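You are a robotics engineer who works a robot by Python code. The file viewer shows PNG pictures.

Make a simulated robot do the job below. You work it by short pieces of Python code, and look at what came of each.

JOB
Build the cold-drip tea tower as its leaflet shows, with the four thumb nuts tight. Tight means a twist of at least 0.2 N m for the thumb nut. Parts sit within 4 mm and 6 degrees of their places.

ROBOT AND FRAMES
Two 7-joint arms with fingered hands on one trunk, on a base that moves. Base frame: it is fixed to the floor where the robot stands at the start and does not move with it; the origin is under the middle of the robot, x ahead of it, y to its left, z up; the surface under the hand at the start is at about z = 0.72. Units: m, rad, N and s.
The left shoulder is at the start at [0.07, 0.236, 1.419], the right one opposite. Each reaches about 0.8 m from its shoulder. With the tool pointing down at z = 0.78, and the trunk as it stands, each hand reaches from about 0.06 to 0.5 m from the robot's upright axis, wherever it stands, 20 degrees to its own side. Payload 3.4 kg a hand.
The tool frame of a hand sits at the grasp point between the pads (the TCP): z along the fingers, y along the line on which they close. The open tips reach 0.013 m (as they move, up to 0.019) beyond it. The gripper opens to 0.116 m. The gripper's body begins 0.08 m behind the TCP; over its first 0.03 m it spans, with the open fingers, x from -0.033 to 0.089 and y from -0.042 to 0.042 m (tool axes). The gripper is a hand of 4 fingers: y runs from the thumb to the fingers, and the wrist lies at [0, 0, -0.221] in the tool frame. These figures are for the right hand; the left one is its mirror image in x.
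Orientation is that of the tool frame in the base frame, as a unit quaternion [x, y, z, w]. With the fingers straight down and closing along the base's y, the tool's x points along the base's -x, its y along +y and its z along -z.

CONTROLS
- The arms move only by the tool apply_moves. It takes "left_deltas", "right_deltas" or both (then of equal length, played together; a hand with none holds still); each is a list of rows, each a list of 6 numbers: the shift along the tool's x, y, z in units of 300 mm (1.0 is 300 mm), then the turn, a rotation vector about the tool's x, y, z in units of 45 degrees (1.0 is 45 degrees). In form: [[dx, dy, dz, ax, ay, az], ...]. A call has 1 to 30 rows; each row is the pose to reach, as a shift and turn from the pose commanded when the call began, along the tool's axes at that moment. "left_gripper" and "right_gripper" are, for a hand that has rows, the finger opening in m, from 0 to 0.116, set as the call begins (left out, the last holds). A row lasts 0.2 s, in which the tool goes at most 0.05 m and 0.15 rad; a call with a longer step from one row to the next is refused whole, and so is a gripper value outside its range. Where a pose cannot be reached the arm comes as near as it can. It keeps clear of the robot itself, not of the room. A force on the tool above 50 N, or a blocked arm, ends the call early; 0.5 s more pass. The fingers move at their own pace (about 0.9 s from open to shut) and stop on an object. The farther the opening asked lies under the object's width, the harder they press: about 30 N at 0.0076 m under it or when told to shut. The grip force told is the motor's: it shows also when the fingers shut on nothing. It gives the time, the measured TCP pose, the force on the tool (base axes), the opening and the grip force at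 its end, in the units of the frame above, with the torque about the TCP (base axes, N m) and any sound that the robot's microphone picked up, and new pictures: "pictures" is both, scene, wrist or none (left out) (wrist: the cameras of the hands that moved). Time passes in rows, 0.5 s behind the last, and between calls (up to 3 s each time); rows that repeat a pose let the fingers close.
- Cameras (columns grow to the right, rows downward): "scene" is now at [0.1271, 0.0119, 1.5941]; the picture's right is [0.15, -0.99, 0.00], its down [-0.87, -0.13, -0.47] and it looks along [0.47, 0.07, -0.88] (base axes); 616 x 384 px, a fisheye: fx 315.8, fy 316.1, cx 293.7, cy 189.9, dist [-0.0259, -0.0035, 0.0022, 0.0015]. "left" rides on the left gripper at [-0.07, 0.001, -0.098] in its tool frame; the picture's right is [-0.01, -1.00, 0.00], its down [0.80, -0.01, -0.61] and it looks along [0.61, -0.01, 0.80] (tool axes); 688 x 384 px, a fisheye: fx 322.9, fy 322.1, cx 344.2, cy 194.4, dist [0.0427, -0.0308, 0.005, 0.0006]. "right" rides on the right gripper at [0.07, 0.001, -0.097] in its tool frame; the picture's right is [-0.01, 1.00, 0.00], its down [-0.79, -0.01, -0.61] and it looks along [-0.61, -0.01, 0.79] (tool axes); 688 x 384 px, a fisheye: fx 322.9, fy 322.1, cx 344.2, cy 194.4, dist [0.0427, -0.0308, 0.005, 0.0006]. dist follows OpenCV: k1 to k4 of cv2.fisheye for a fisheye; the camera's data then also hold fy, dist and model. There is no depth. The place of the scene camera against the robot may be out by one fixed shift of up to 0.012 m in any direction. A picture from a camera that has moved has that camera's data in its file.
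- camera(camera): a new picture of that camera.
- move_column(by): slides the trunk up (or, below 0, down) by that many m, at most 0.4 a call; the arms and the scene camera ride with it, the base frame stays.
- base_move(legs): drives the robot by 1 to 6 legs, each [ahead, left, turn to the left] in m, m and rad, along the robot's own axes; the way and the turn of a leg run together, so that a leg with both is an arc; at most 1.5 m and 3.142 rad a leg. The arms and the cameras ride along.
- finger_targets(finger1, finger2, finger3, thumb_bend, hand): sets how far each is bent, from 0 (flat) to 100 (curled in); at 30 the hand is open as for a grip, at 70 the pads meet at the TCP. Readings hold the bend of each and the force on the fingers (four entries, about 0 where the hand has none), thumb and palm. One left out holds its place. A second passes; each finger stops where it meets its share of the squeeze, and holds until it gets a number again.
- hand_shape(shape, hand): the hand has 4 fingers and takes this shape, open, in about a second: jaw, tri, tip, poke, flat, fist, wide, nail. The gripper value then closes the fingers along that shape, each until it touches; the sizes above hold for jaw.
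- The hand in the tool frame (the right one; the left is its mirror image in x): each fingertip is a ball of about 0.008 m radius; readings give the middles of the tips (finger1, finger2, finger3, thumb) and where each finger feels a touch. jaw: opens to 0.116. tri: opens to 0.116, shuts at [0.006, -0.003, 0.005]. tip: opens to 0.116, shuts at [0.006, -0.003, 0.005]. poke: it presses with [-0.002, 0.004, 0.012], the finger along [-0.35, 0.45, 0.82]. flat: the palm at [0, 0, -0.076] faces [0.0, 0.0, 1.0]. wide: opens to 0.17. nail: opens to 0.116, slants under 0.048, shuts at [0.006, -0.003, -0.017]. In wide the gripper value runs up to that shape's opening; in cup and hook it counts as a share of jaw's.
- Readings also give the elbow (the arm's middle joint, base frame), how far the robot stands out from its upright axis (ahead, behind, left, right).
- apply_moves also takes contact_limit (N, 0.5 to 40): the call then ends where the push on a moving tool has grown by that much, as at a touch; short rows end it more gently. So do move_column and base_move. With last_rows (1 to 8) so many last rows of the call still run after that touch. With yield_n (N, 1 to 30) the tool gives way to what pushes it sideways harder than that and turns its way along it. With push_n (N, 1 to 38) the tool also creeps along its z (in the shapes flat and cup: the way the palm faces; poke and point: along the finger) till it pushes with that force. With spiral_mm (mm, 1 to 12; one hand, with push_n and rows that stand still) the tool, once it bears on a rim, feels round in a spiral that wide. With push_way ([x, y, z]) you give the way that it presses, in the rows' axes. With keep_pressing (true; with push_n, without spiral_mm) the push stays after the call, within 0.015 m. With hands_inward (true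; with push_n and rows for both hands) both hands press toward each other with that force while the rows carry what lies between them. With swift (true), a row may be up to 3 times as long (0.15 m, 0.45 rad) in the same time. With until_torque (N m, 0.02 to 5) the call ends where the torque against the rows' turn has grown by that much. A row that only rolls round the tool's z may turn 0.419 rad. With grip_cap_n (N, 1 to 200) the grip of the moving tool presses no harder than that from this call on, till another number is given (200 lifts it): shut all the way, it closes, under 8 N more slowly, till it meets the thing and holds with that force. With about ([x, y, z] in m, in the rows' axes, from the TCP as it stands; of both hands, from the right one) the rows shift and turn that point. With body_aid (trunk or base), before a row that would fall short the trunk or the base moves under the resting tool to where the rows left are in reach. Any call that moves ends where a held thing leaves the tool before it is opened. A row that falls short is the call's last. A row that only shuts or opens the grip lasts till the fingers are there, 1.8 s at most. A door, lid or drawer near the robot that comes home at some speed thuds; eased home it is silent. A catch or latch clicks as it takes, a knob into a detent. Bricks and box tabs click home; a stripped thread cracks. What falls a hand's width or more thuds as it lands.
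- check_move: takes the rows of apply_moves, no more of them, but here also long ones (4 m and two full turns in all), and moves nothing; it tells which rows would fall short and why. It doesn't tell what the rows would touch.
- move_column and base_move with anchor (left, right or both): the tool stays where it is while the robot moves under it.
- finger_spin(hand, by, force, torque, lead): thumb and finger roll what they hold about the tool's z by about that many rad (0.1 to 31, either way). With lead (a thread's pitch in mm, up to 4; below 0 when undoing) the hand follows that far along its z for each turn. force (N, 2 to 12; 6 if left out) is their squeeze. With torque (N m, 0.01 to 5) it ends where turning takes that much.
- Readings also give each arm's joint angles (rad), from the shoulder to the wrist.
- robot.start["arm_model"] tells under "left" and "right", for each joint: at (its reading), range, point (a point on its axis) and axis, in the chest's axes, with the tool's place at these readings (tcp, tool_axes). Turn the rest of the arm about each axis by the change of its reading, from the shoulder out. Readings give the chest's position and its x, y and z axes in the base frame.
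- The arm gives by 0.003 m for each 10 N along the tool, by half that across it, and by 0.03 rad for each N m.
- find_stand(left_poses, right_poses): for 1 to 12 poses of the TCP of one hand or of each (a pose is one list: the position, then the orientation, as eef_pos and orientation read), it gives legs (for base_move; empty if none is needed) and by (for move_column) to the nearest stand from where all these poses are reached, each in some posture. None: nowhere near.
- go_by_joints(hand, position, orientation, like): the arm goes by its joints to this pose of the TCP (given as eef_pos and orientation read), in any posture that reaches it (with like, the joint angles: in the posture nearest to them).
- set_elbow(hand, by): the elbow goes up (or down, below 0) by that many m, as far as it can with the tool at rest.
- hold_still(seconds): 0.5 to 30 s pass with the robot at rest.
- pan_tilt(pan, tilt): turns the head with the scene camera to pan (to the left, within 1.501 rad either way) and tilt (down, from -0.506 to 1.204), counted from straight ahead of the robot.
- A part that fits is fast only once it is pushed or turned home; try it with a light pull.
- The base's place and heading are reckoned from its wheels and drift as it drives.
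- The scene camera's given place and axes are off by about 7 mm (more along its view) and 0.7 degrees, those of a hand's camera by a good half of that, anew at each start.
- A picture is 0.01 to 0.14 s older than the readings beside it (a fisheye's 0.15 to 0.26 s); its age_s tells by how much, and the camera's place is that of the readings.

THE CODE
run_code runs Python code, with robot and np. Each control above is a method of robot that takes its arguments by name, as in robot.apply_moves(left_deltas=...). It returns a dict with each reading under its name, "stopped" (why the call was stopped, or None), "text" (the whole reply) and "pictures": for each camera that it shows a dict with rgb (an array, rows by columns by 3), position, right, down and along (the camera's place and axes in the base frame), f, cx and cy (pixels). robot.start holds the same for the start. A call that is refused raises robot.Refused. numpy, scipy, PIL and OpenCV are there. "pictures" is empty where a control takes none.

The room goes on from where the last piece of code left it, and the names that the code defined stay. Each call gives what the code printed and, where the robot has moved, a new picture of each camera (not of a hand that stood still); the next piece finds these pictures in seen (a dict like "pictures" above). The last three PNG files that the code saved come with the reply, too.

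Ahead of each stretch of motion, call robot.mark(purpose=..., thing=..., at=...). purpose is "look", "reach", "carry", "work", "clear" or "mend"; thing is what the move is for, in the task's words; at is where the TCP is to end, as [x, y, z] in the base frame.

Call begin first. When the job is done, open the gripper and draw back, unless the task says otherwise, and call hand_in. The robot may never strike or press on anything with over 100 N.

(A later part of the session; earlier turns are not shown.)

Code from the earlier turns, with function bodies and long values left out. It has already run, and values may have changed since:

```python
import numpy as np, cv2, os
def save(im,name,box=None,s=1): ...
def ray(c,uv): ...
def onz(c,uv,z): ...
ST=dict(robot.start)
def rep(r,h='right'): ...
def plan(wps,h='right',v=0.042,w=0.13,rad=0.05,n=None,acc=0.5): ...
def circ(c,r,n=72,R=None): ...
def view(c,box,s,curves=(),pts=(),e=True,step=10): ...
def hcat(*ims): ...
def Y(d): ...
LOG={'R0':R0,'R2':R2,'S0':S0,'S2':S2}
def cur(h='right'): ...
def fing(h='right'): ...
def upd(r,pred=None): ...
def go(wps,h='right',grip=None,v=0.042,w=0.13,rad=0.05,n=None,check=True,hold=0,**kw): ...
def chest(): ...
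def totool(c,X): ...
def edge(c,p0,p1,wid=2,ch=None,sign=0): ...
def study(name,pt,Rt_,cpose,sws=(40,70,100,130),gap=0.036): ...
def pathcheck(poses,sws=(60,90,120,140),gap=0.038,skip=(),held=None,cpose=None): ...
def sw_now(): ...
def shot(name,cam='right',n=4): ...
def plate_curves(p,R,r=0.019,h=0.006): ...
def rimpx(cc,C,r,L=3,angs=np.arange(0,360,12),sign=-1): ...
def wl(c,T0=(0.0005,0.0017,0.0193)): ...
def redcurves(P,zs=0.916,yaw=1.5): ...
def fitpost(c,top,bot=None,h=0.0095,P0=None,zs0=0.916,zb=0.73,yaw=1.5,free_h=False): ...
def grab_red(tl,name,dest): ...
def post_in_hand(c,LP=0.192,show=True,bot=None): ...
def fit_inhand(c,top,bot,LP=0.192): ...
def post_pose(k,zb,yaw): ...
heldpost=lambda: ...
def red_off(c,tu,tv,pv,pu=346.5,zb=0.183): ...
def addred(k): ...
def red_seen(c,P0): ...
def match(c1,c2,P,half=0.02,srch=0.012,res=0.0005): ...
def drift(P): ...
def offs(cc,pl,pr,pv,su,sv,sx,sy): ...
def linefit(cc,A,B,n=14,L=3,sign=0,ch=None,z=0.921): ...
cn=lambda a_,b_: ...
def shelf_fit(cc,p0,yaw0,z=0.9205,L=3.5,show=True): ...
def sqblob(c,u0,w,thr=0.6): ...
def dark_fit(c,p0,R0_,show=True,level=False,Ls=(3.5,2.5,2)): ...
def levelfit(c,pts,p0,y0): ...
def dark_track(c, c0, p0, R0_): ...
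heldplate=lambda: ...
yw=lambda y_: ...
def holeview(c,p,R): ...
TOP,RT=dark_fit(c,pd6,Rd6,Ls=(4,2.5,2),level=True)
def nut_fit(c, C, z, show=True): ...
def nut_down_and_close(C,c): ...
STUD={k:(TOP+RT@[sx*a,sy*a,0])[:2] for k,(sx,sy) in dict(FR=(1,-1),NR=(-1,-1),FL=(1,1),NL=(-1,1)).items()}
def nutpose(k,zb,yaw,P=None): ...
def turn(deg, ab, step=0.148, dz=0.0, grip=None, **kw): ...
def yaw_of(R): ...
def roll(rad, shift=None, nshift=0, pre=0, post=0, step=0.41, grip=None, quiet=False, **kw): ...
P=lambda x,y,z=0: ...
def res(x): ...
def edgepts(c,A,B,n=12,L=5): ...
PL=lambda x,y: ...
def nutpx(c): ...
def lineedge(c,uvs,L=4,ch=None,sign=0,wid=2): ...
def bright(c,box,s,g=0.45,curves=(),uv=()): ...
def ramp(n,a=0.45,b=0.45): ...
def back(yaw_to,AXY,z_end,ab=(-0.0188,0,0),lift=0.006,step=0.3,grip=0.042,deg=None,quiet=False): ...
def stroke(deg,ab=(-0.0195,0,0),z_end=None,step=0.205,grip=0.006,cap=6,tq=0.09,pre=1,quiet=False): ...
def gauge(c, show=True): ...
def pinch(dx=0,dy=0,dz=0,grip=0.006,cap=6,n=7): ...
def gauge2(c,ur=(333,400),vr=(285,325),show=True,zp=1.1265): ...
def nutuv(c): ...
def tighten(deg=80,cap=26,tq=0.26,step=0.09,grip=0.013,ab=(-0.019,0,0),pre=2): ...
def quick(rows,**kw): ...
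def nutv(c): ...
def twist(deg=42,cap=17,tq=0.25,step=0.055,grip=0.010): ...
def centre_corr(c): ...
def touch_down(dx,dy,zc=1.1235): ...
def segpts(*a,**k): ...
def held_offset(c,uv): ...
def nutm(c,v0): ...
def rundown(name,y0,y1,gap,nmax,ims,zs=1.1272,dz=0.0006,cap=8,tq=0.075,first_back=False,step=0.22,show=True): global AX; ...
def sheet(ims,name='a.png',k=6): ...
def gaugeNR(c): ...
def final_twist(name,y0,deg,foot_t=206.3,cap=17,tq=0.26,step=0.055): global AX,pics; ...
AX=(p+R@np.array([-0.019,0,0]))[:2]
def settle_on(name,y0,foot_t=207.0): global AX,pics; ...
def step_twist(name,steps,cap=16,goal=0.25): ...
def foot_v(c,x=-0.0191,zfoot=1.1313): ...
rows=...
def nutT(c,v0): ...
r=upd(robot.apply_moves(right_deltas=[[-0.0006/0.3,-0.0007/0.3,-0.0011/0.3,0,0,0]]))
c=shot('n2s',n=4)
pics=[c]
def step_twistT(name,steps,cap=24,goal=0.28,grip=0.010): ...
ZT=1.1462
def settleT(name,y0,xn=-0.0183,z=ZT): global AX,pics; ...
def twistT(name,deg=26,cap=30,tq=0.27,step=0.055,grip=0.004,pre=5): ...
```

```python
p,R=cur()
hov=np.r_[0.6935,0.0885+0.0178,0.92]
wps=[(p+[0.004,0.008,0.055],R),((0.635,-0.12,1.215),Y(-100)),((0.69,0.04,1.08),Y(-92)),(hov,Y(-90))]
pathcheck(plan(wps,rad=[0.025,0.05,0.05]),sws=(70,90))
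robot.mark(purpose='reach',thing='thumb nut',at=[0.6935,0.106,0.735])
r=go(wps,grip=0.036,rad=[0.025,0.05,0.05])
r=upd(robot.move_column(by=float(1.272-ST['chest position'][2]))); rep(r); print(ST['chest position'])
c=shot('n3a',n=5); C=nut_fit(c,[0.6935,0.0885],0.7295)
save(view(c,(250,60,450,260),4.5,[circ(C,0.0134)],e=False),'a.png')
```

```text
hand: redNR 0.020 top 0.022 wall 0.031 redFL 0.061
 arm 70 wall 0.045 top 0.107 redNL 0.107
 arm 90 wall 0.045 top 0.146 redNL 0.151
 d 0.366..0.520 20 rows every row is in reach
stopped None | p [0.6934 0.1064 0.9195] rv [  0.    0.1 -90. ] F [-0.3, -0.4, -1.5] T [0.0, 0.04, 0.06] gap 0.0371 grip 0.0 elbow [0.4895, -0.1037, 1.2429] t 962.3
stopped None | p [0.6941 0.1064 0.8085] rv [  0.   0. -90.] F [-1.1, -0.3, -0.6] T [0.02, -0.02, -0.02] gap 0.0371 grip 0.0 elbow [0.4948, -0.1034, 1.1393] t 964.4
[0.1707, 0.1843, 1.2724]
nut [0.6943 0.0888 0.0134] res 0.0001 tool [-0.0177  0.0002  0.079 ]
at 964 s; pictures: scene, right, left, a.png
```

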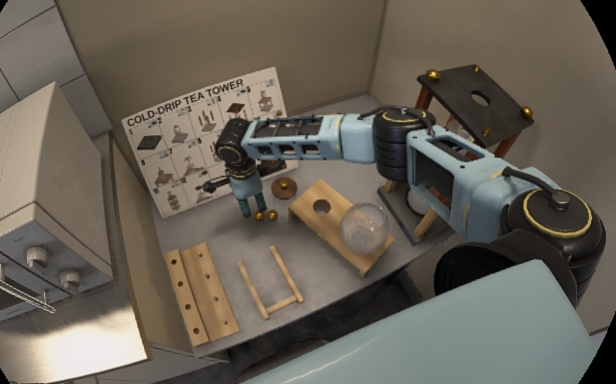

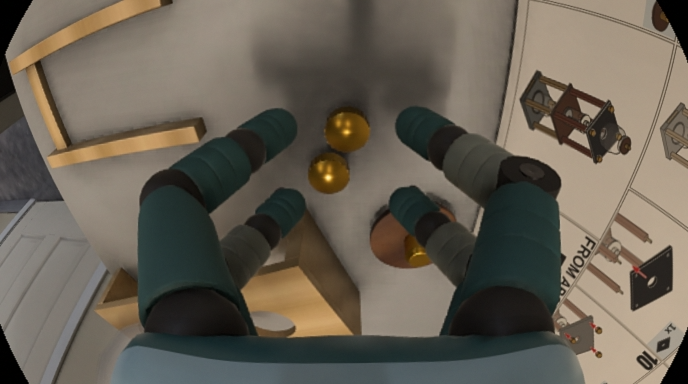

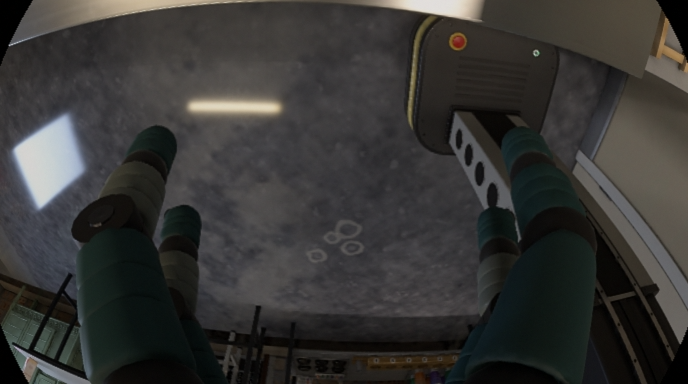

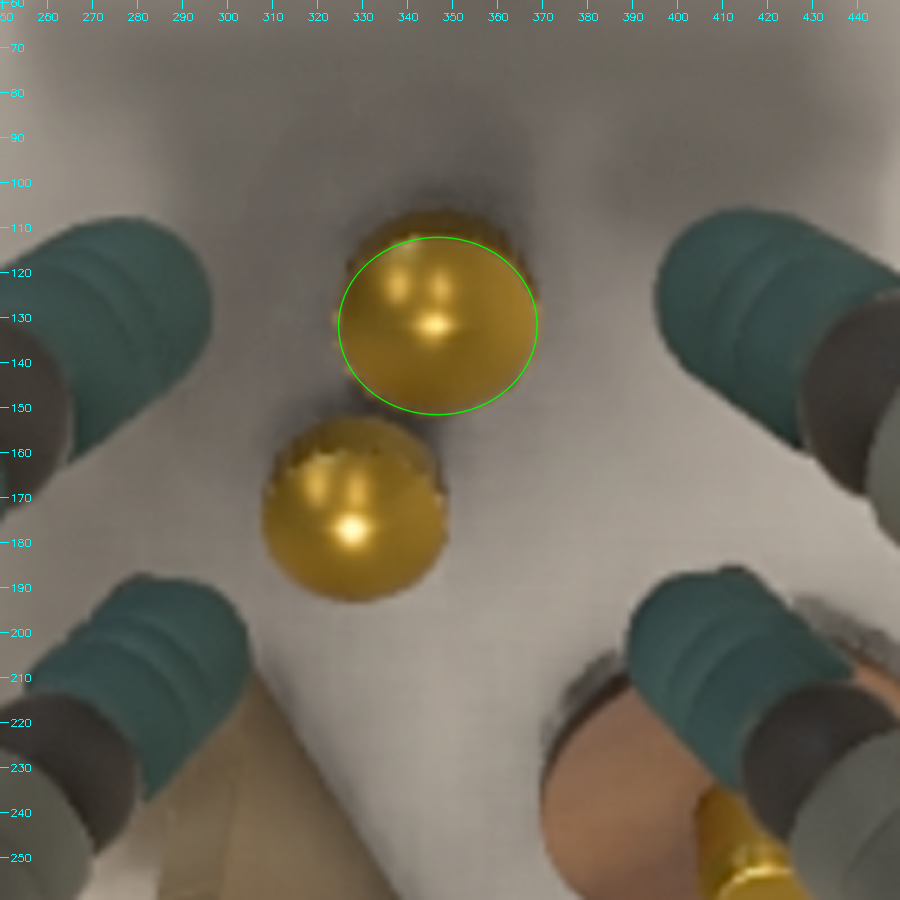

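```python
tl=totool(c,C)[0]; p,R=cur(); d=R@np.array([tl[0]+0.0173,tl[1]+0.0003,0])
r=go([((p[0]+d[0],p[1]+d[1],0.742),Y(-90))],v=0.02)
c=shot('n3b',n=4); ZF=1.1313-(1.1243-0.7135)
def corrT(c,zfoot,xn=-0.0183):
    v0=foot_v(c,xn,zfoot)[1]; m=nutT(c,v0); return m,v0,(v0-m[2])/1.75*0.001,(m[0]-346.8)*0.00041
m,v0,dx,dy=corrT(c,ZF); print(np.round(m,1),v0,dx,dy)
assert abs(dx)<0.004 and abs(dy)<0.003
rows=[[float(dx/0.3),float(dy/0.3),d_/0.3,0,0,0] for d_ in (0.0025,0.0045,0.0055,0.0065,0.0075,0.0085,0.0095)]
r=upd(robot.apply_moves(right_deltas=rows,contact_limit=1.8)); rep(r); print(ST['right_finger forces'])
c2=shot('n3c',n=4); print(corrT(c2,ZF))
save(hcat(view(c,(280,140,420,260),4.5,[],e=False),view(c2,(280,140,420,260),4.5,[],e=False)),'a.png')
```

```text
stopped None | p [0.6941 0.1057 0.742 ] rv [ -0.   0. -90.] F [-0.3, 0.2, 0.3] T [0.03, -0.03, 0.0] gap 0.0371 grip 0.1 elbow [0.4841, -0.0605, 1.1121] t 966.0
[348.4  61.9 158.  218.5] 164.41034857508384 0.0036571428571428605 0.00066625
stopped stopped in row 7 (right hand): the force on the tool changed by as much as was asked; the commanded pose now lies on the row's line, as far along as the tool got | p [0.6944 0.1089 0.7332] rv [  0.  -0. -90.] F [-0.2, -0.5, -0.1] T [0.01, 0.0, -0.04] gap 0.0371 grip 0.1 elbow [0.4826, -0.0509, 1.1065] t 968.2
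[0.0, 0.1, 0.0, 0.0, 0.0, 0.0]
(array([344.275,  64.45 , 177.76 , 239.36 ]), np.float64(175.61001609481588), np.float64(-0.0012285714285714317), np.float64(-0.001035250000000014))
at 968 s; pictures: scene, right, a.png
```

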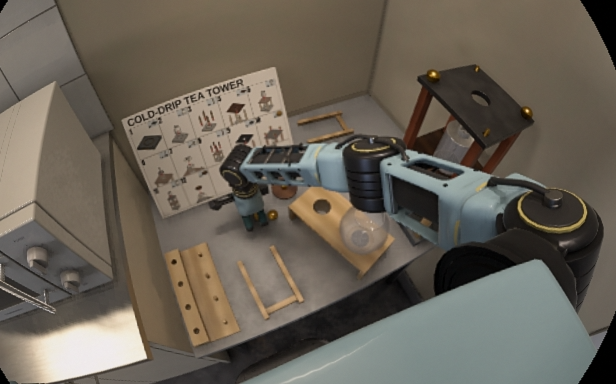

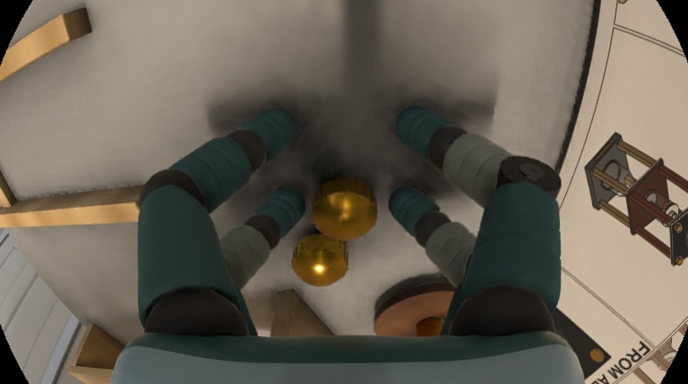

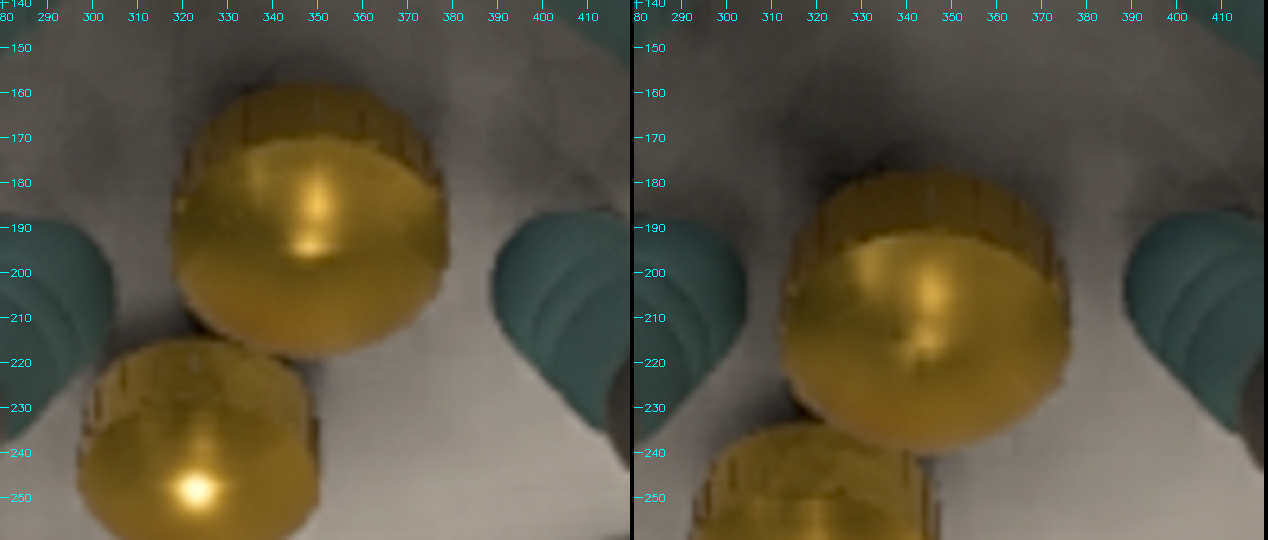

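```python
r=pinch(dx=-0.0021,dy=-0.0009,dz=-0.0003,grip=0.008,cap=6,n=8)
c=shot('n3d',n=3); print(nutT(c,175))
assert min(ST['right_finger forces'][1:3])>3
robot.mark(purpose='carry',thing='thumb nut',at=[0.615,-0.393,1.151])
r=upd(robot.move_column(by=0.12)); rep(r); print(ST['right_finger forces'],ST['chest position'])
c2=shot('n3e',n=3); print(nutT(c2,175))
save(hcat(view(c,(280,130,420,260),4.5,[],e=False),view(c2,(280,130,420,260),4.5,[],e=False)),'a.png')
cp=chest()
for yaw in (-5,-15,-165,-175):
    R_=Y(yaw); study('FR %d'%yaw,np.r_[STUD['FR'],1.148]-R_@np.array([-0.019,0,0]),R_,cp,sws=(90,),gap=0.036)
```

```text
pinch p [0.6935 0.107  0.7332] ff [0.0, 4.5, 4.5, 0.0, 0.1, 0.0] F [-0.15, 0.11, -0.06] off -0.0003 dz 0.0000 y 0.0183 t 969.9
[346.25  63.   177.6  239.2 ]
stopped None | p [0.6936 0.107  0.8534] rv [  0.    0.1 -90. ] F [0.5, 0.1, 0.2] T [-0.02, 0.02, -0.04] gap 0.0221 grip 5.8 elbow [0.4805, -0.0551, 1.2274] t 972.3
[0.0, 4.5, 4.5, 0.1, 0.1, 0.0] [0.1714, 0.1842, 1.3931]
[346.375  62.75  177.85  239.25 ]
FR -5 hand: top 0.007 wall 0.008 redFR 0.012
   sw 90 err 0.000 d 0.497 [ 2.49  1.62 -2.52  1.28  1.54 -1.53 -1.7 ] elbow [ 0.31 -0.32  1.38] wall 0.028 redFR 0.191
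FR -15 hand: top 0.007 wall 0.010 redFR 0.012
   sw 90 err 0.000 d 0.495 [ 2.46  1.62 -2.49  1.29  1.54 -1.53 -1.52] elbow [ 0.31 -0.32  1.38] wall 0.031 redFR 0.191
FR -165 hand: top 0.007 wall 0.009 redFR 0.013
   sw 90 err 0.000 d 0.521 [ 1.26  1.44 -1.29  1.11  1.55 -1.53  1.06] elbow [ 0.35 -0.31  1.38] wall 0.030 redFR 0.191
FR -175 hand: top 0.007 wall 0.008 redFR 0.013
   sw 90 err 0.000 d 0.524 [ 1.28  1.44 -1.31  1.09  1.55 -1.53  1.23] elbow [ 0.35 -0.3   1.38] wall 0.027 redFR 0.190
at 973 s; pictures: scene, right, left, a.png
```

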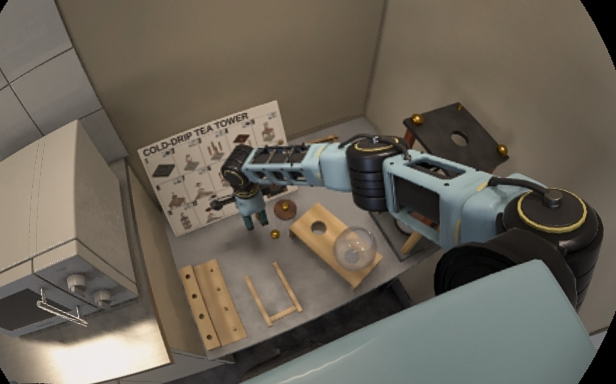

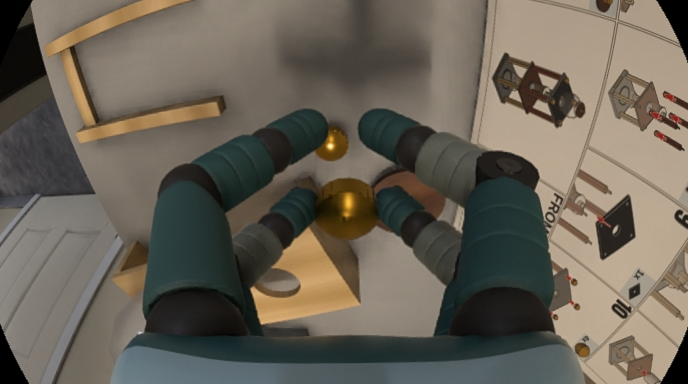

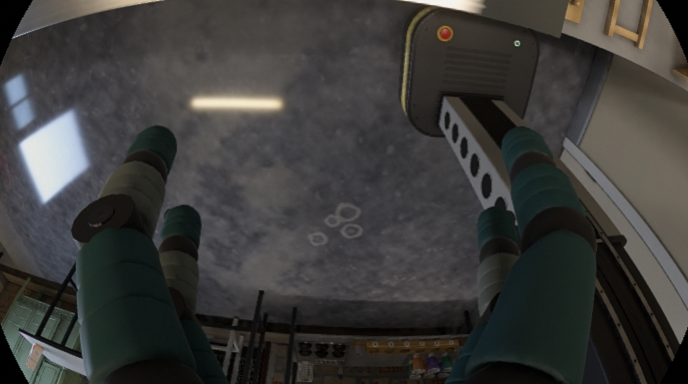

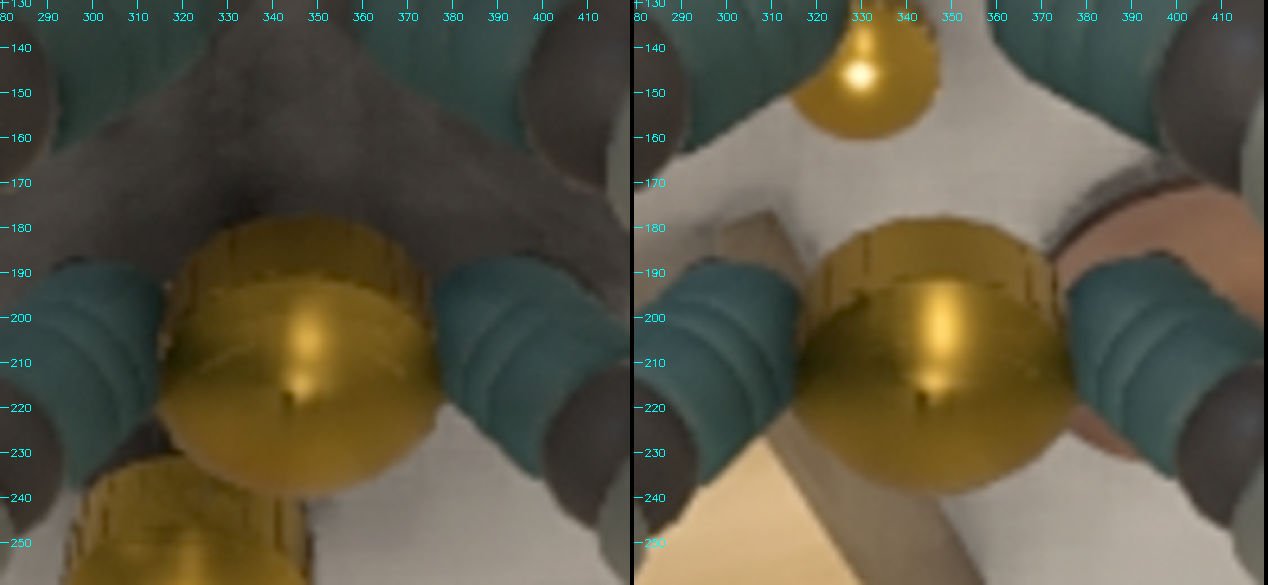

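```python
Rt_=Y(-15); pt=np.r_[STUD['FR']+[-0.0005,-0.0005],1.179]-Rt_@np.array([-0.0205,0,0])
wps=[((0.69,0.10,1.05),Y(-85)),((0.655,-0.07,1.215),Y(-60)),(pt+[0.0,0.02,0.034],Rt_),(pt,Rt_)]
pathcheck(plan(wps,rad=[0.06,0.06,0.02]),sws=(70,90),gap=0.022)
r=go(wps,rad=[0.06,0.06,0.02],v=0.04); ST['right_touch']=r.get('right_touch'); fing(); sw_now()
c=shot('n3f',n=6); print(nutT(c,178))
save(view(c,(270,110,420,260),5.5,[circ(np.r_[STUD['FR'],1.139],0.004)]+plate_curves(TOP,RT),e=False),'a.png')
```

```text
hand: wall 0.014 redFR 0.028 top 0.038 redFL 0.062
 arm 70 wall 0.031 redNL 0.121 top 0.126
 arm 90 wall 0.031 top 0.156 redNL 0.164
 d 0.394..0.549 21 rows every row is in reach
stopped None | p [ 0.5968 -0.4074  1.1799] rv [ -0.   -0.  -15.1] F [-0.4, -0.4, -1.2] T [0.0, 0.01, 0.0] gap 0.0221 grip 6.4 elbow [0.3018, -0.3179, 1.3989] t 979.8
{'right_finger_gap': 0.0221, 'right_shape': 'tri', 'right_bend': [68.0, 63.0, 62.0, 63.0], 'right_finger forces': [0.0, 3.8, 4.0, 0.1, 0.0, 0.1], 'right_fingertips': [[0.0193, 0.0126, 0.0018], [-0.0189, 0.0183, 0.0043], [-0.0193, -0.0184, 0.0033], [0.0193, -0.0142, 0.0026]], 'right_touch': [None, [-0.0205, 0.0137, 0.0044], [-0.0203, -0.0125, 0.0043], None]}
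swivel 91 d 0.491 arm wall 0.029 redNR 0.219 redFR 0.224 [1.148, 1.625, -1.147, 1.323, 1.588, -1.576, -1.506]
[346.75  61.2  179.4  240.6 ]
at 980 s; pictures: scene, right, a.png
```

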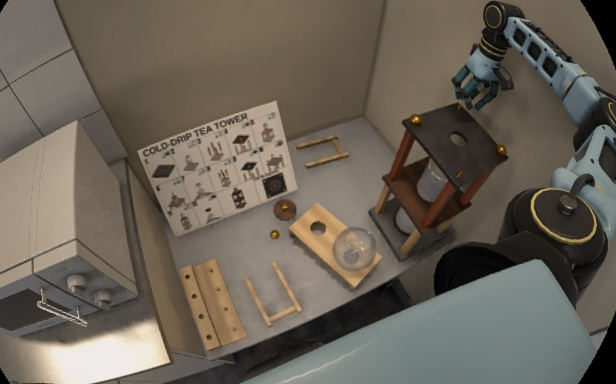

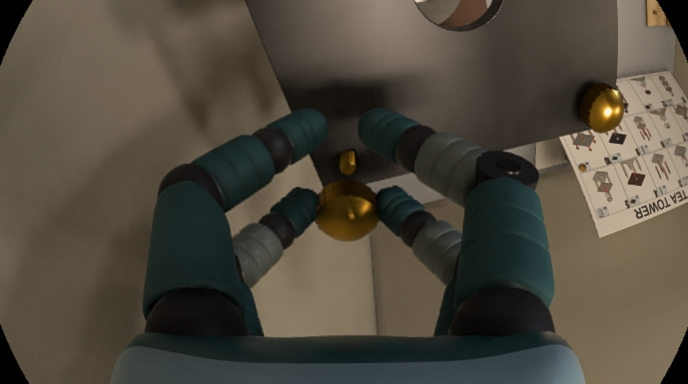

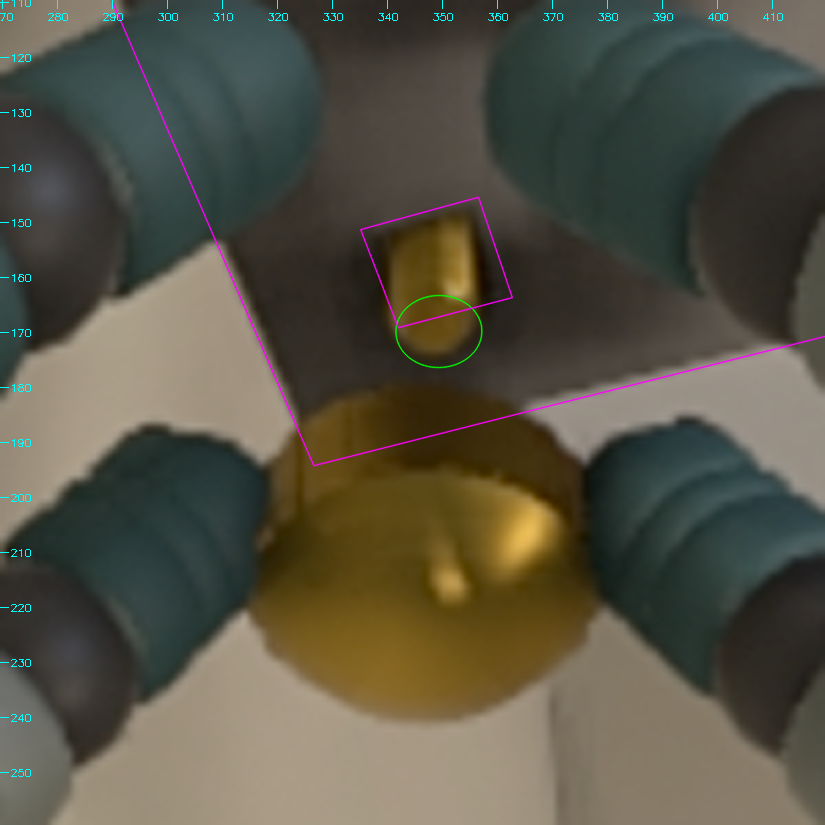

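```python
St=onz(c,np.array([[348.2,168.2]]),1.139)[0]; ts=totool(c,St)[0]
tn=totool(c,onz(c,np.array([[346.8,179.4]]),c['tcp'][2]-0.0143)[0])[0]-[0.0134,0,0]+[0.0014,0,0]
print(St,ts,tn)
p,R=cur(); d=R@np.array([ts[0]-tn[0]-0.0012,ts[1]-tn[1],0]); print(d)
assert np.linalg.norm(d)<0.004
r=go([((p[0]+d[0],p[1]+d[1],1.167),R),((p[0]+d[0],p[1]+d[1],1.1475),R)],v=0.004,rad=0.003,contact_limit=2.0)
ST['right_touch']=r.get('right_touch'); fing()
c=shot('n3g',n=5); print(nutT(c,178))
save(bright(c,(260,130,440,270),5.5,curves=plate_curves(TOP,RT)),'a.png')
```

```text
[ 0.6155 -0.4118  1.139 ] [-0.0192  0.0006  0.0409] [-0.0199 -0.0001  0.0143]
[ 0.0007  0.0005 -0.    ]
stopped stopped in row 11 (right hand): the force on the tool changed by as much as was asked; the commanded pose now lies on the row's line, as far along as the tool got | p [ 0.5973 -0.4065  1.1506] rv [ -0.1  -0.1 -15. ] F [-1.4, 0.7, 0.0] T [0.01, -0.07, -0.01] gap 0.0224 grip 6.2 elbow [0.304, -0.3203, 1.3944] t 985.2
{'right_finger_gap': 0.0224, 'right_shape': 'tri', 'right_bend': [68.0, 63.0, 63.0, 63.0], 'right_finger forces': [0.0, 5.0, 4.6, 0.0, 0.0, 0.0], 'right_fingertips': [[0.0193, 0.0126, 0.0018], [-0.0189, 0.0183, 0.0043], [-0.0193, -0.0184, 0.0033], [0.0193, -0.0142, 0.0026]], 'right_touch': [None, [-0.0198, 0.0134, 0.0034], [-0.0198, -0.0128, 0.0048], None]}
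[347.125  61.65  179.95  241.15 ]
at 986 s; pictures: scene, right, a.png
```

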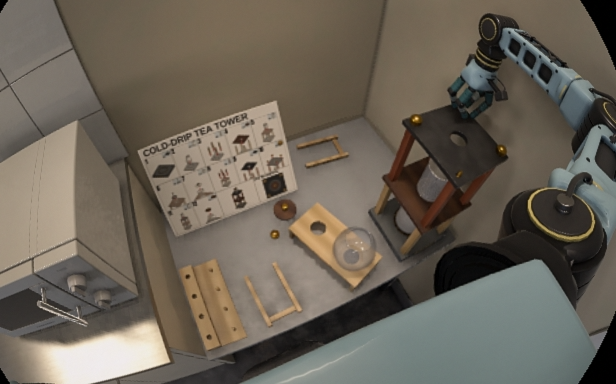

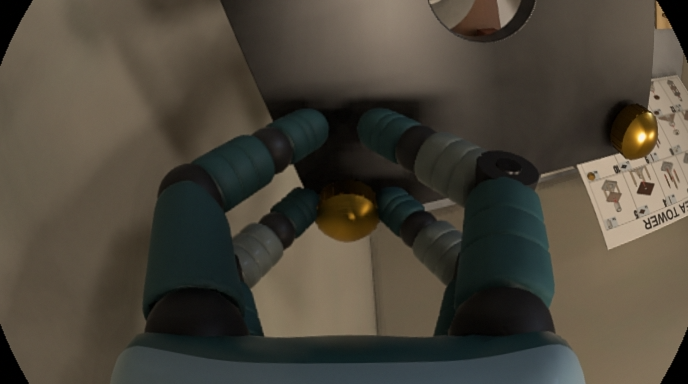

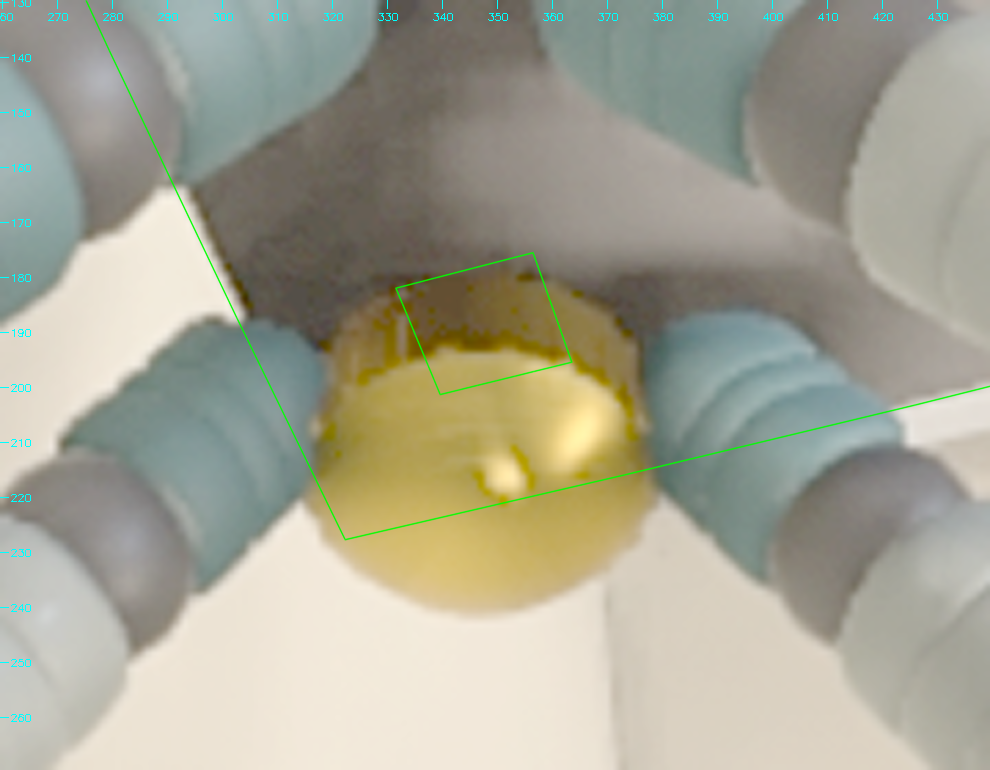

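```python
robot.mark(purpose='work',thing='thumb nut',at=[0.635,-0.407,1.149])
r=turn(150,[-0.0212,0.0,0],push_n=2,until_torque=0.1)
c=shot('n3h',n=3); print(nutT(c,180))
AX=np.array([0.6165,-0.4117])
r=back(-12,AX,1.1495,ab=(-0.019,0,0),lift=0.002,step=0.25,grip=0.035)
c2=shot('n3i',n=5); v0=foot_v(c2,-0.0183,1.1313+0.0046)[1]; print(nutT(c2,v0),v0)
save(hcat(view(c,(280,140,420,260),4.5,[],e=False),view(c2,(280,140,420,260),4.5,[],e=False)),'a.png')
```

```text
turn 150 ->  | axis [ 0.6179 -0.4121  1.1499] yaw -165 q7 1.068 F [0.8, 0.0, 0.8] T [0.0, 0.01, 0.01] ff [0.0, 4.7, 4.6] t 990.1 
[350.375  55.15  181.    242.65 ]
back 153  | axis [ 0.6173 -0.4106  1.1492] yaw -12 q7 -1.56 F [0.3, -0.1, 0.7] ff [0.1, 0.0, 0.0, 0.0, 0.0, 0.0] t 994.8 
[345.475   66.05   174.8757 237.9757] 174.8256924271136
at 995 s; pictures: scene, right, a.png
```

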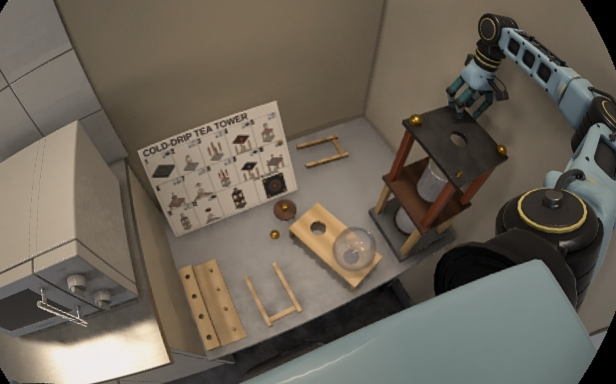

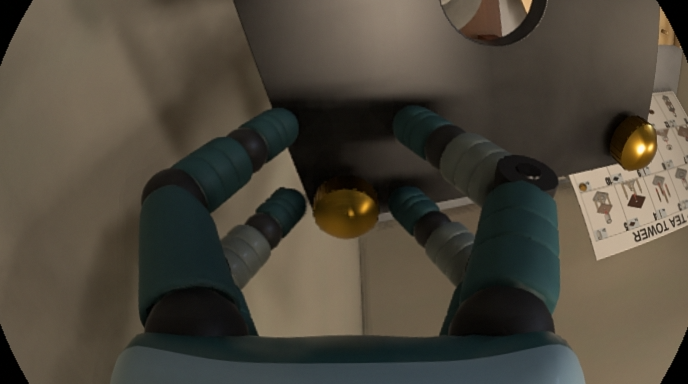

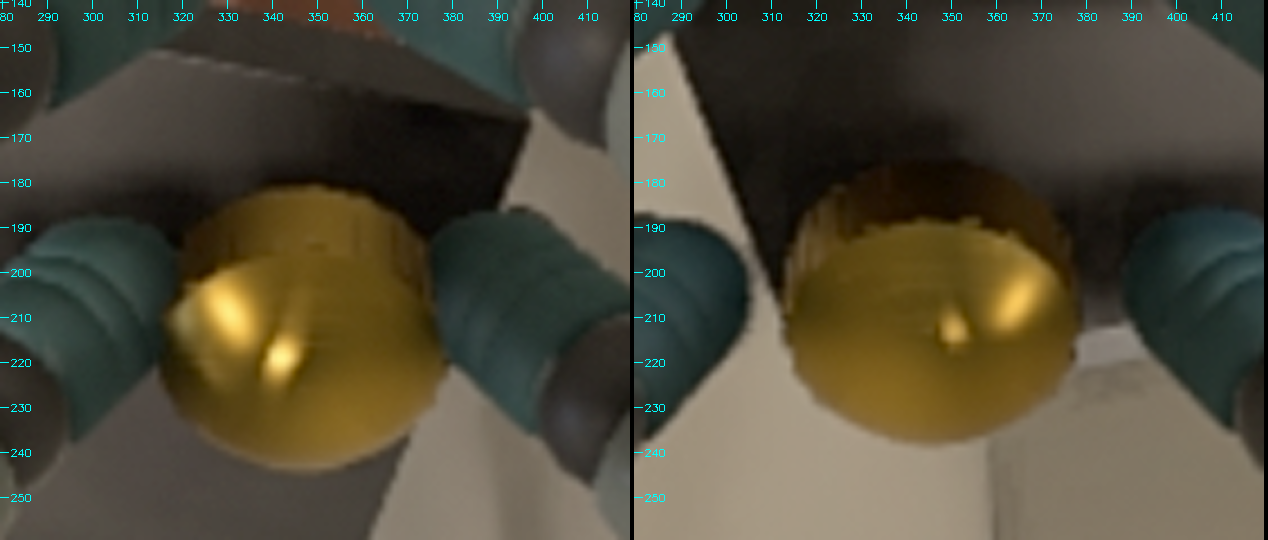

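```python
def rundownT(name,y0,y1,gap,nmax,ims,zs=1.1485,dz=0.0008,cap=8,tq=0.075,first_back=False,step=0.22,deg=None):
    global AX
    for i in range(nmax):
        if i or first_back:
            r=back(y0,AX,zs,ab=(-0.019,0,0),lift=0.003,step=0.28,grip=0.035,quiet=True)
            if r['stopped'] or max(ST['right_finger forces'])>1.5 or np.linalg.norm(ST['right_wrist_force'])>3.5: print('after back',r['stopped'],ST['right_finger forces'],ST['right_wrist_force']); return gap,False
        c=shot(name,n=2); p,R=cur(); v0=foot_v(c,-0.0183,1.1313+max(gap,0))[1]
        u,w,foot,far=nutT(c,v0); ims.append(view(c,(295,155,400,255),2.0,[],e=False))
        ok=abs(far-foot-63.0)<3 and abs(w-65.5)<5
        v=(foot+far-63.0)/2; dx=(v0-v)/1.75*0.001; dy=(u-346.8)*0.00041; dzz=p[2]-zs
        print('u %.1f w %.1f foot %.1f far %.1f z %.4f | dx %.4f dy %.4f gap %.4f'%(u,w,foot,far,p[2],dx,dy,gap),end=' ')
        if not ok or abs(dx)>0.0045 or abs(dy)>0.004: print('CHECK'); return gap,False
        A=p+R@np.array([-0.019+dx,dy,0]); AX=0.6*AX+0.4*A[:2]
        dg=(yaw_of(R)-y1)%360; n=min(27,int(np.ceil(np.radians(dg)/step+1.2))); f=ramp(n,0.5,0.55)
        sh=np.array([dx*0.8,dy*0.8,dzz])
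        rows=[np.r_[sh/0.3,0,0,a/45] for a in (0.1,0.2,0.3)]+[np.r_[(sh+[0,0,dz*a])/0.3,0,0,(0.3+(dg-0.3)*a)/45] for a in f]
        ya=yaw_of(R)
        r=upd(robot.apply_moves(right_deltas=[[float(v) for v in x] for x in rows],about=[-0.019,0,0],until_torque=tq,swift=True,right_gripper=0.010,grip_cap_n=cap)); p,R=cur()
        t=r.get('right_touch'); tp=r['right_fingertips']; held=bool(t and t[1] and t[2])
        off=np.mean([t[i_][0]-tp[i_][0] for i_ in (1,2)]) if held else np.nan
        turned=(ya-yaw_of(R)+5)%360-5; gap-=0.00125*turned/360
        print('| %.0f deg'%turned,(r['stopped'] or '')[28:60],'ff',ST['right_finger forces'][:5],'F',ST['right_wrist_force'],'Tz',ST['right_ft_torque'][2],'off %.4f'%off,'z %.4f'%p[2])
        if r['stopped'] or not held or abs(off)>0.0024: return gap,True
    return gap,None
def gaugeFR(c):
    Ua=lineedge(c,segpts(c,PL(.095,-.095),PL(-0.06,-.095),vr=(20,100)),7,None,0,3)
    Ub=lineedge(c,segpts(c,PL(.095,-.095),PL(.095,0.09),ur=(560,590)),6,None,1,3)
    b=np.median((onz(c,Ua,1.1265)-TOP)@RT[:,1])+0.095; a=np.median((onz(c,Ub,1.1265)-TOP)@RT[:,0])-0.095
    S=PL(.075+a,-.075+b); u,w,foot,far=nutT(c,173)
    d=ray(c,np.array([[u,(foot+far-63)/2]]))[0]; t=(np.linalg.norm(S[:2]-c['position'][:2])-0.0134)/np.linalg.norm(d[:2])
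    print('a %.4f b %.4f'%(a,b),'tool',totool(c,S)[0].round(4),'nut bottom %.4f'%(c['position'][2]+t*d[2]))
ims=[]; gap,st=rundownT('n3j',-12,-168,0.0046,4,ims,zs=1.149,dz=0.001); print(gap,st,AX); sheet(ims)
gaugeFR(LOG['n3i']); gaugeFR(LOG['n3j'])
```

```text
u 345.5 w 66.1 foot 174.5 far 238.0 z 1.1492 | dx 0.0001 dy -0.0005 gap 0.0046 | 156 deg  ff [0.0, 6.8, 5.8, 0.1, 0.1] F [0.3, 0.0, 0.1] Tz 0.06 off -0.0000 z 1.1477
u 343.6 w 65.9 foot 174.5 far 238.1 z 1.1480 | dx 0.0006 dy -0.0013 gap 0.0041 | 156 deg  ff [0.1, 6.5, 5.8, 0.1, 0.0] F [0.8, -0.3, -1.7] Tz 0.03 off 0.0008 z 1.1479
u 345.1 w 65.4 foot 173.5 far 235.1 z 1.1510 | dx -0.0009 dy -0.0007 gap 0.0035 | 156 deg  ff [0.0, 7.1, 6.1, 0.1, 0.0] F [1.0, -0.4, 1.0] Tz 0.05 off 0.0002 z 1.1477
u 342.1 w 54.5 foot 175.3 far 236.6 z 1.1483 | dx -0.0003 dy -0.0019 gap 0.0030 CHECK
0.0029752938543964273 False [ 0.616  -0.4113]
a -0.0000 b 0.0023 tool [-0.018   0.0012  0.0227] nut bottom 1.1375
a 0.0030 b -0.0014 tool [-0.0234  0.0014  0.0217] nut bottom 1.1265
at 1017 s; pictures: scene, a.png
```

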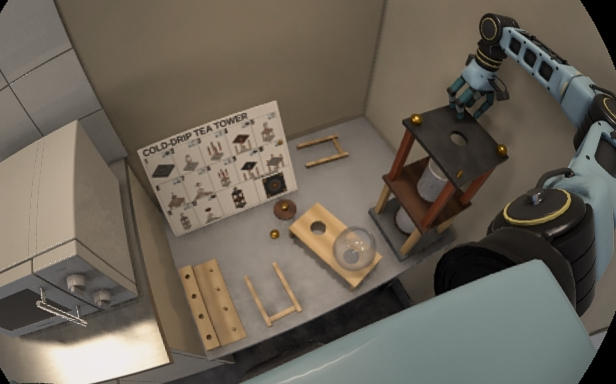

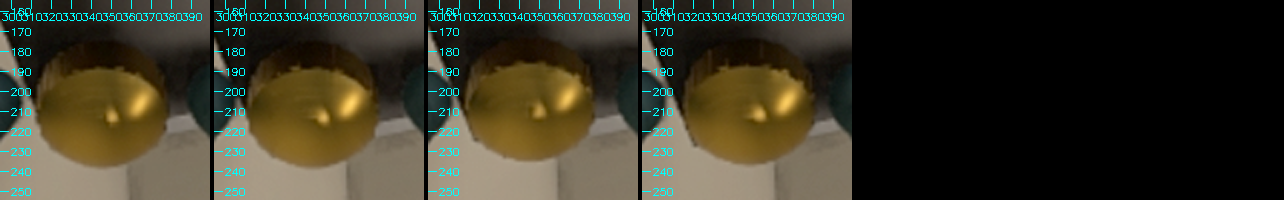

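```python
c=shot('n3j',n=6)
save(hcat(bright(LOG['n3i'],(290,160,420,250),5.2,g=0.6),bright(c,(290,160,420,250),5.2,g=0.6)),'a.png')
def nutT(c,v0):
    foot=edge(c,(347,v0-8),(347,v0+8),6,(1,0,-1.3),1)[1]; far=edge(c,(347,v0+53),(347,v0+71),5,(1,0,-1.3),-1)[1]
    im=c['rgb'].astype(float); g=(im[...,0]-im[...,2])/(im[...,0]+im[...,2]+25); cc={'rgb':np.dstack([g*200]*3)}
    vv=far-24; l=edge(cc,(305,vv),(326,vv),3,None,1)[0]; r_=edge(cc,(368,vv),(389,vv),3,None,-1)[0]
    return np.array([(l+r_)/2,r_-l,foot,far])
for k in ('n3i','n3j','n2r','n2ua'): print(k,nutT(LOG[k],174),LOG[k]['tcp'])
for k in ('n3i','n3j'):
    cc=LOG[k]; print(k,[round(edge(cc,(u,204),(u,222),1,None,1)[1],1) for u in (383,386,389)])
```

```text
n3i [345.55  64.2  174.85 238.  ] [ 0.5987 -0.4066  1.1492]
n3j [347.55  66.   173.5  236.55] [ 0.5967 -0.4094  1.1483]
n2r [345.375  68.15  174.25  237.4  ] [ 0.4685 -0.3979  1.1452]
n2ua [346.675  68.45  174.6   236.8  ] [ 0.4681 -0.3962  1.1459]
n3i [np.float64(212.4), np.float64(212.2), np.float64(211.8)]
n3j [np.float64(215.4), np.float64(215.1), np.float64(213.8)]
at 1017 s; pictures: a.png
```

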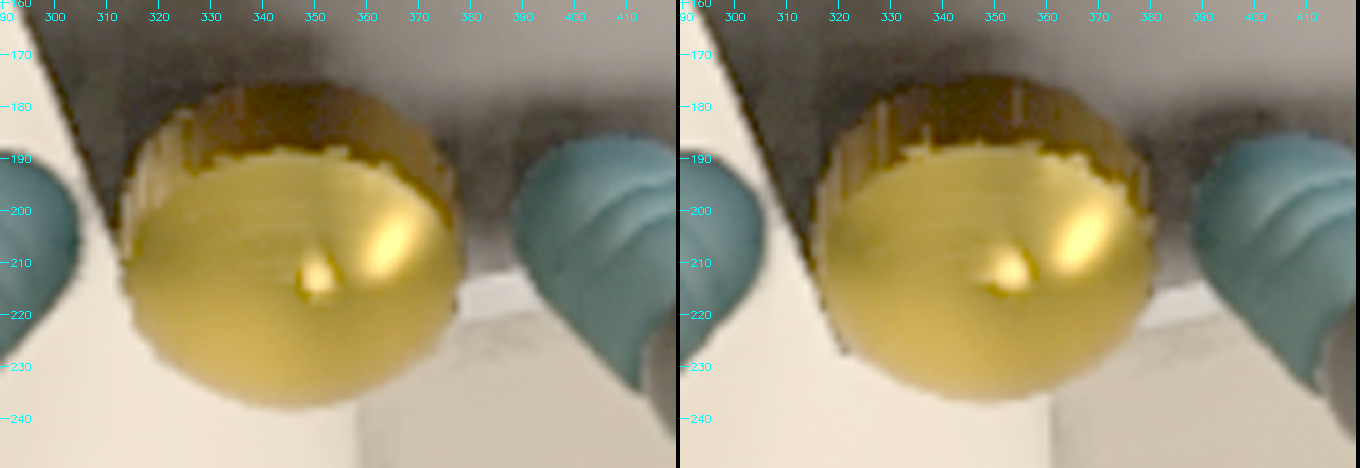

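```python
ims=[]; gap,st=rundownT('n3k',-12,-168,0.0028,7,ims,zs=1.1483,dz=0.0007); print(gap,st,AX); sheet(ims,k=7)
```

```text
u 347.5 w 65.9 foot 173.5 far 236.6 z 1.1483 | dx 0.0001 dy 0.0003 gap 0.0028 | 156 deg  ff [0.0, 5.9, 6.3, 0.1, 0.1] F [-0.3, -0.1, -0.4] Tz 0.03 off 0.0009 z 1.1469
u 347.8 w 65.3 foot 174.3 far 236.4 z 1.1480 | dx -0.0003 dy 0.0004 gap 0.0023 | 156 deg  ff [0.0, 6.9, 6.3, 0.0, 0.0] F [0.2, 0.0, -1.2] Tz 0.01 off 0.0002 z 1.1483
u 349.8 w 66.4 foot 173.8 far 236.0 z 1.1502 | dx -0.0020 dy 0.0012 gap 0.0017 | 156 deg  ff [0.1, 6.3, 5.8, 0.0, 0.0] F [0.7, -0.1, 1.5] Tz 0.06 off 0.0006 z 1.1464
u 347.2 w 65.9 foot 173.4 far 236.4 z 1.1479 | dx -0.0009 dy 0.0002 gap 0.0012 | 156 deg  ff [0.0, 5.5, 6.0, 0.0, 0.0] F [-0.3, 0.2, -1.0] Tz 0.04 off 0.0003 z 1.1471
u 347.1 w 66.9 foot 172.3 far 233.6 z 1.1486 | dx -0.0006 dy 0.0001 gap 0.0006 | 156 deg  ff [0.0, 6.0, 6.5, 0.0, 0.0] F [-0.2, 0.5, -2.4] Tz 0.01 off 0.0001 z 1.1484
u 347.8 w 65.9 foot 171.4 far 232.5 z 1.1475 | dx 0.0005 dy 0.0004 gap 0.0001 | 145 deg d): the torque grew by the amoun ff [0.1, 6.9, 6.4, 0.0, 0.1] F [2.1, -0.1, -0.5] Tz 0.03 off -0.0010 z 1.1478
-0.00041359967779693095 True [ 0.6167 -0.4119]
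at 1058 s; pictures: scene, right, a.png
```

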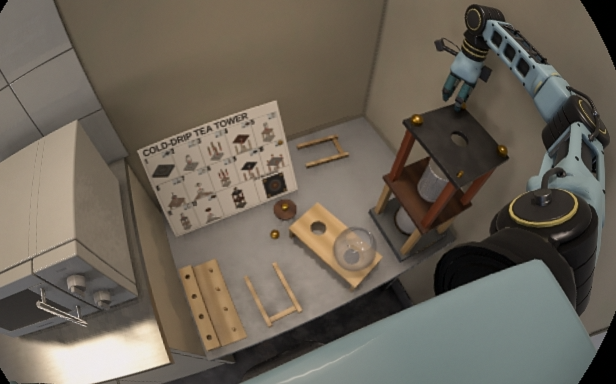

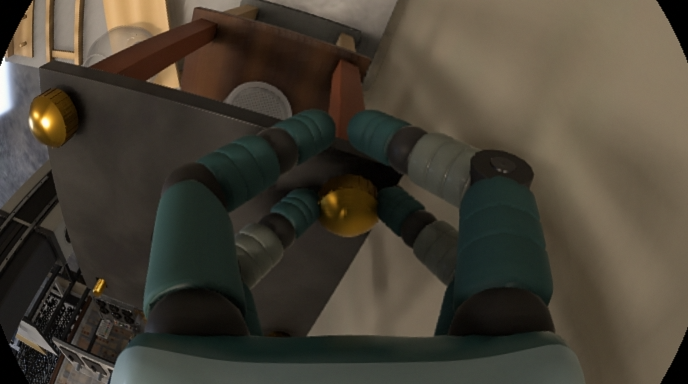

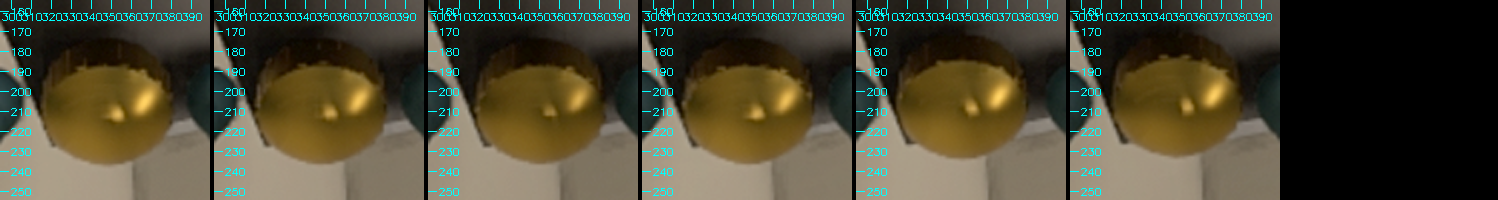

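```python
settleT('n3l',-60)
twistT('n3l',deg=55,step=0.065)
```

```text
back 97  | axis [ 0.6166 -0.4125  1.1476] yaw -60 q7 -0.693 F [1.0, -0.5, 0.9] ff [0.0, 0.0, 0.0, 0.0, 0.1, 0.0] t 1063.6 
[348.   65.4 169.1 230.7] v0 170.9 dx 0.0014 dy 0.0005 z 1.1475
[347.8  65.7 171.5 233.7] v0 174.9 dx 0.0022 dy 0.0004 z 1.1445
t 1069.3  yaw -115.3 Tnut 0.08 F [0.2 3.9 2.9] grip 0.1 ff [0.0, 3.6, 0.0, 0.0, 0.0, 0.0] off nan dz nan tips [-0.0193, 0.0103, 0.0038] [-0.0177, -0.0101, 0.0042] 
None [0.06, 0.01, 0.05]
stopped None | p [ 0.624  -0.393   1.1503] rv [  -0.1   -0.3 -115.3] F [-0.8, 0.0, -0.6] T [0.01, 0.0, 0.0] gap 0.038 grip 0.1 elbow [0.3279, -0.3115, 1.3771] t 1071.3
[0.0, 0.1, 0.1, 0.0, 0.0, 0.1]
at 1071 s; pictures: scene, right, a.png
```

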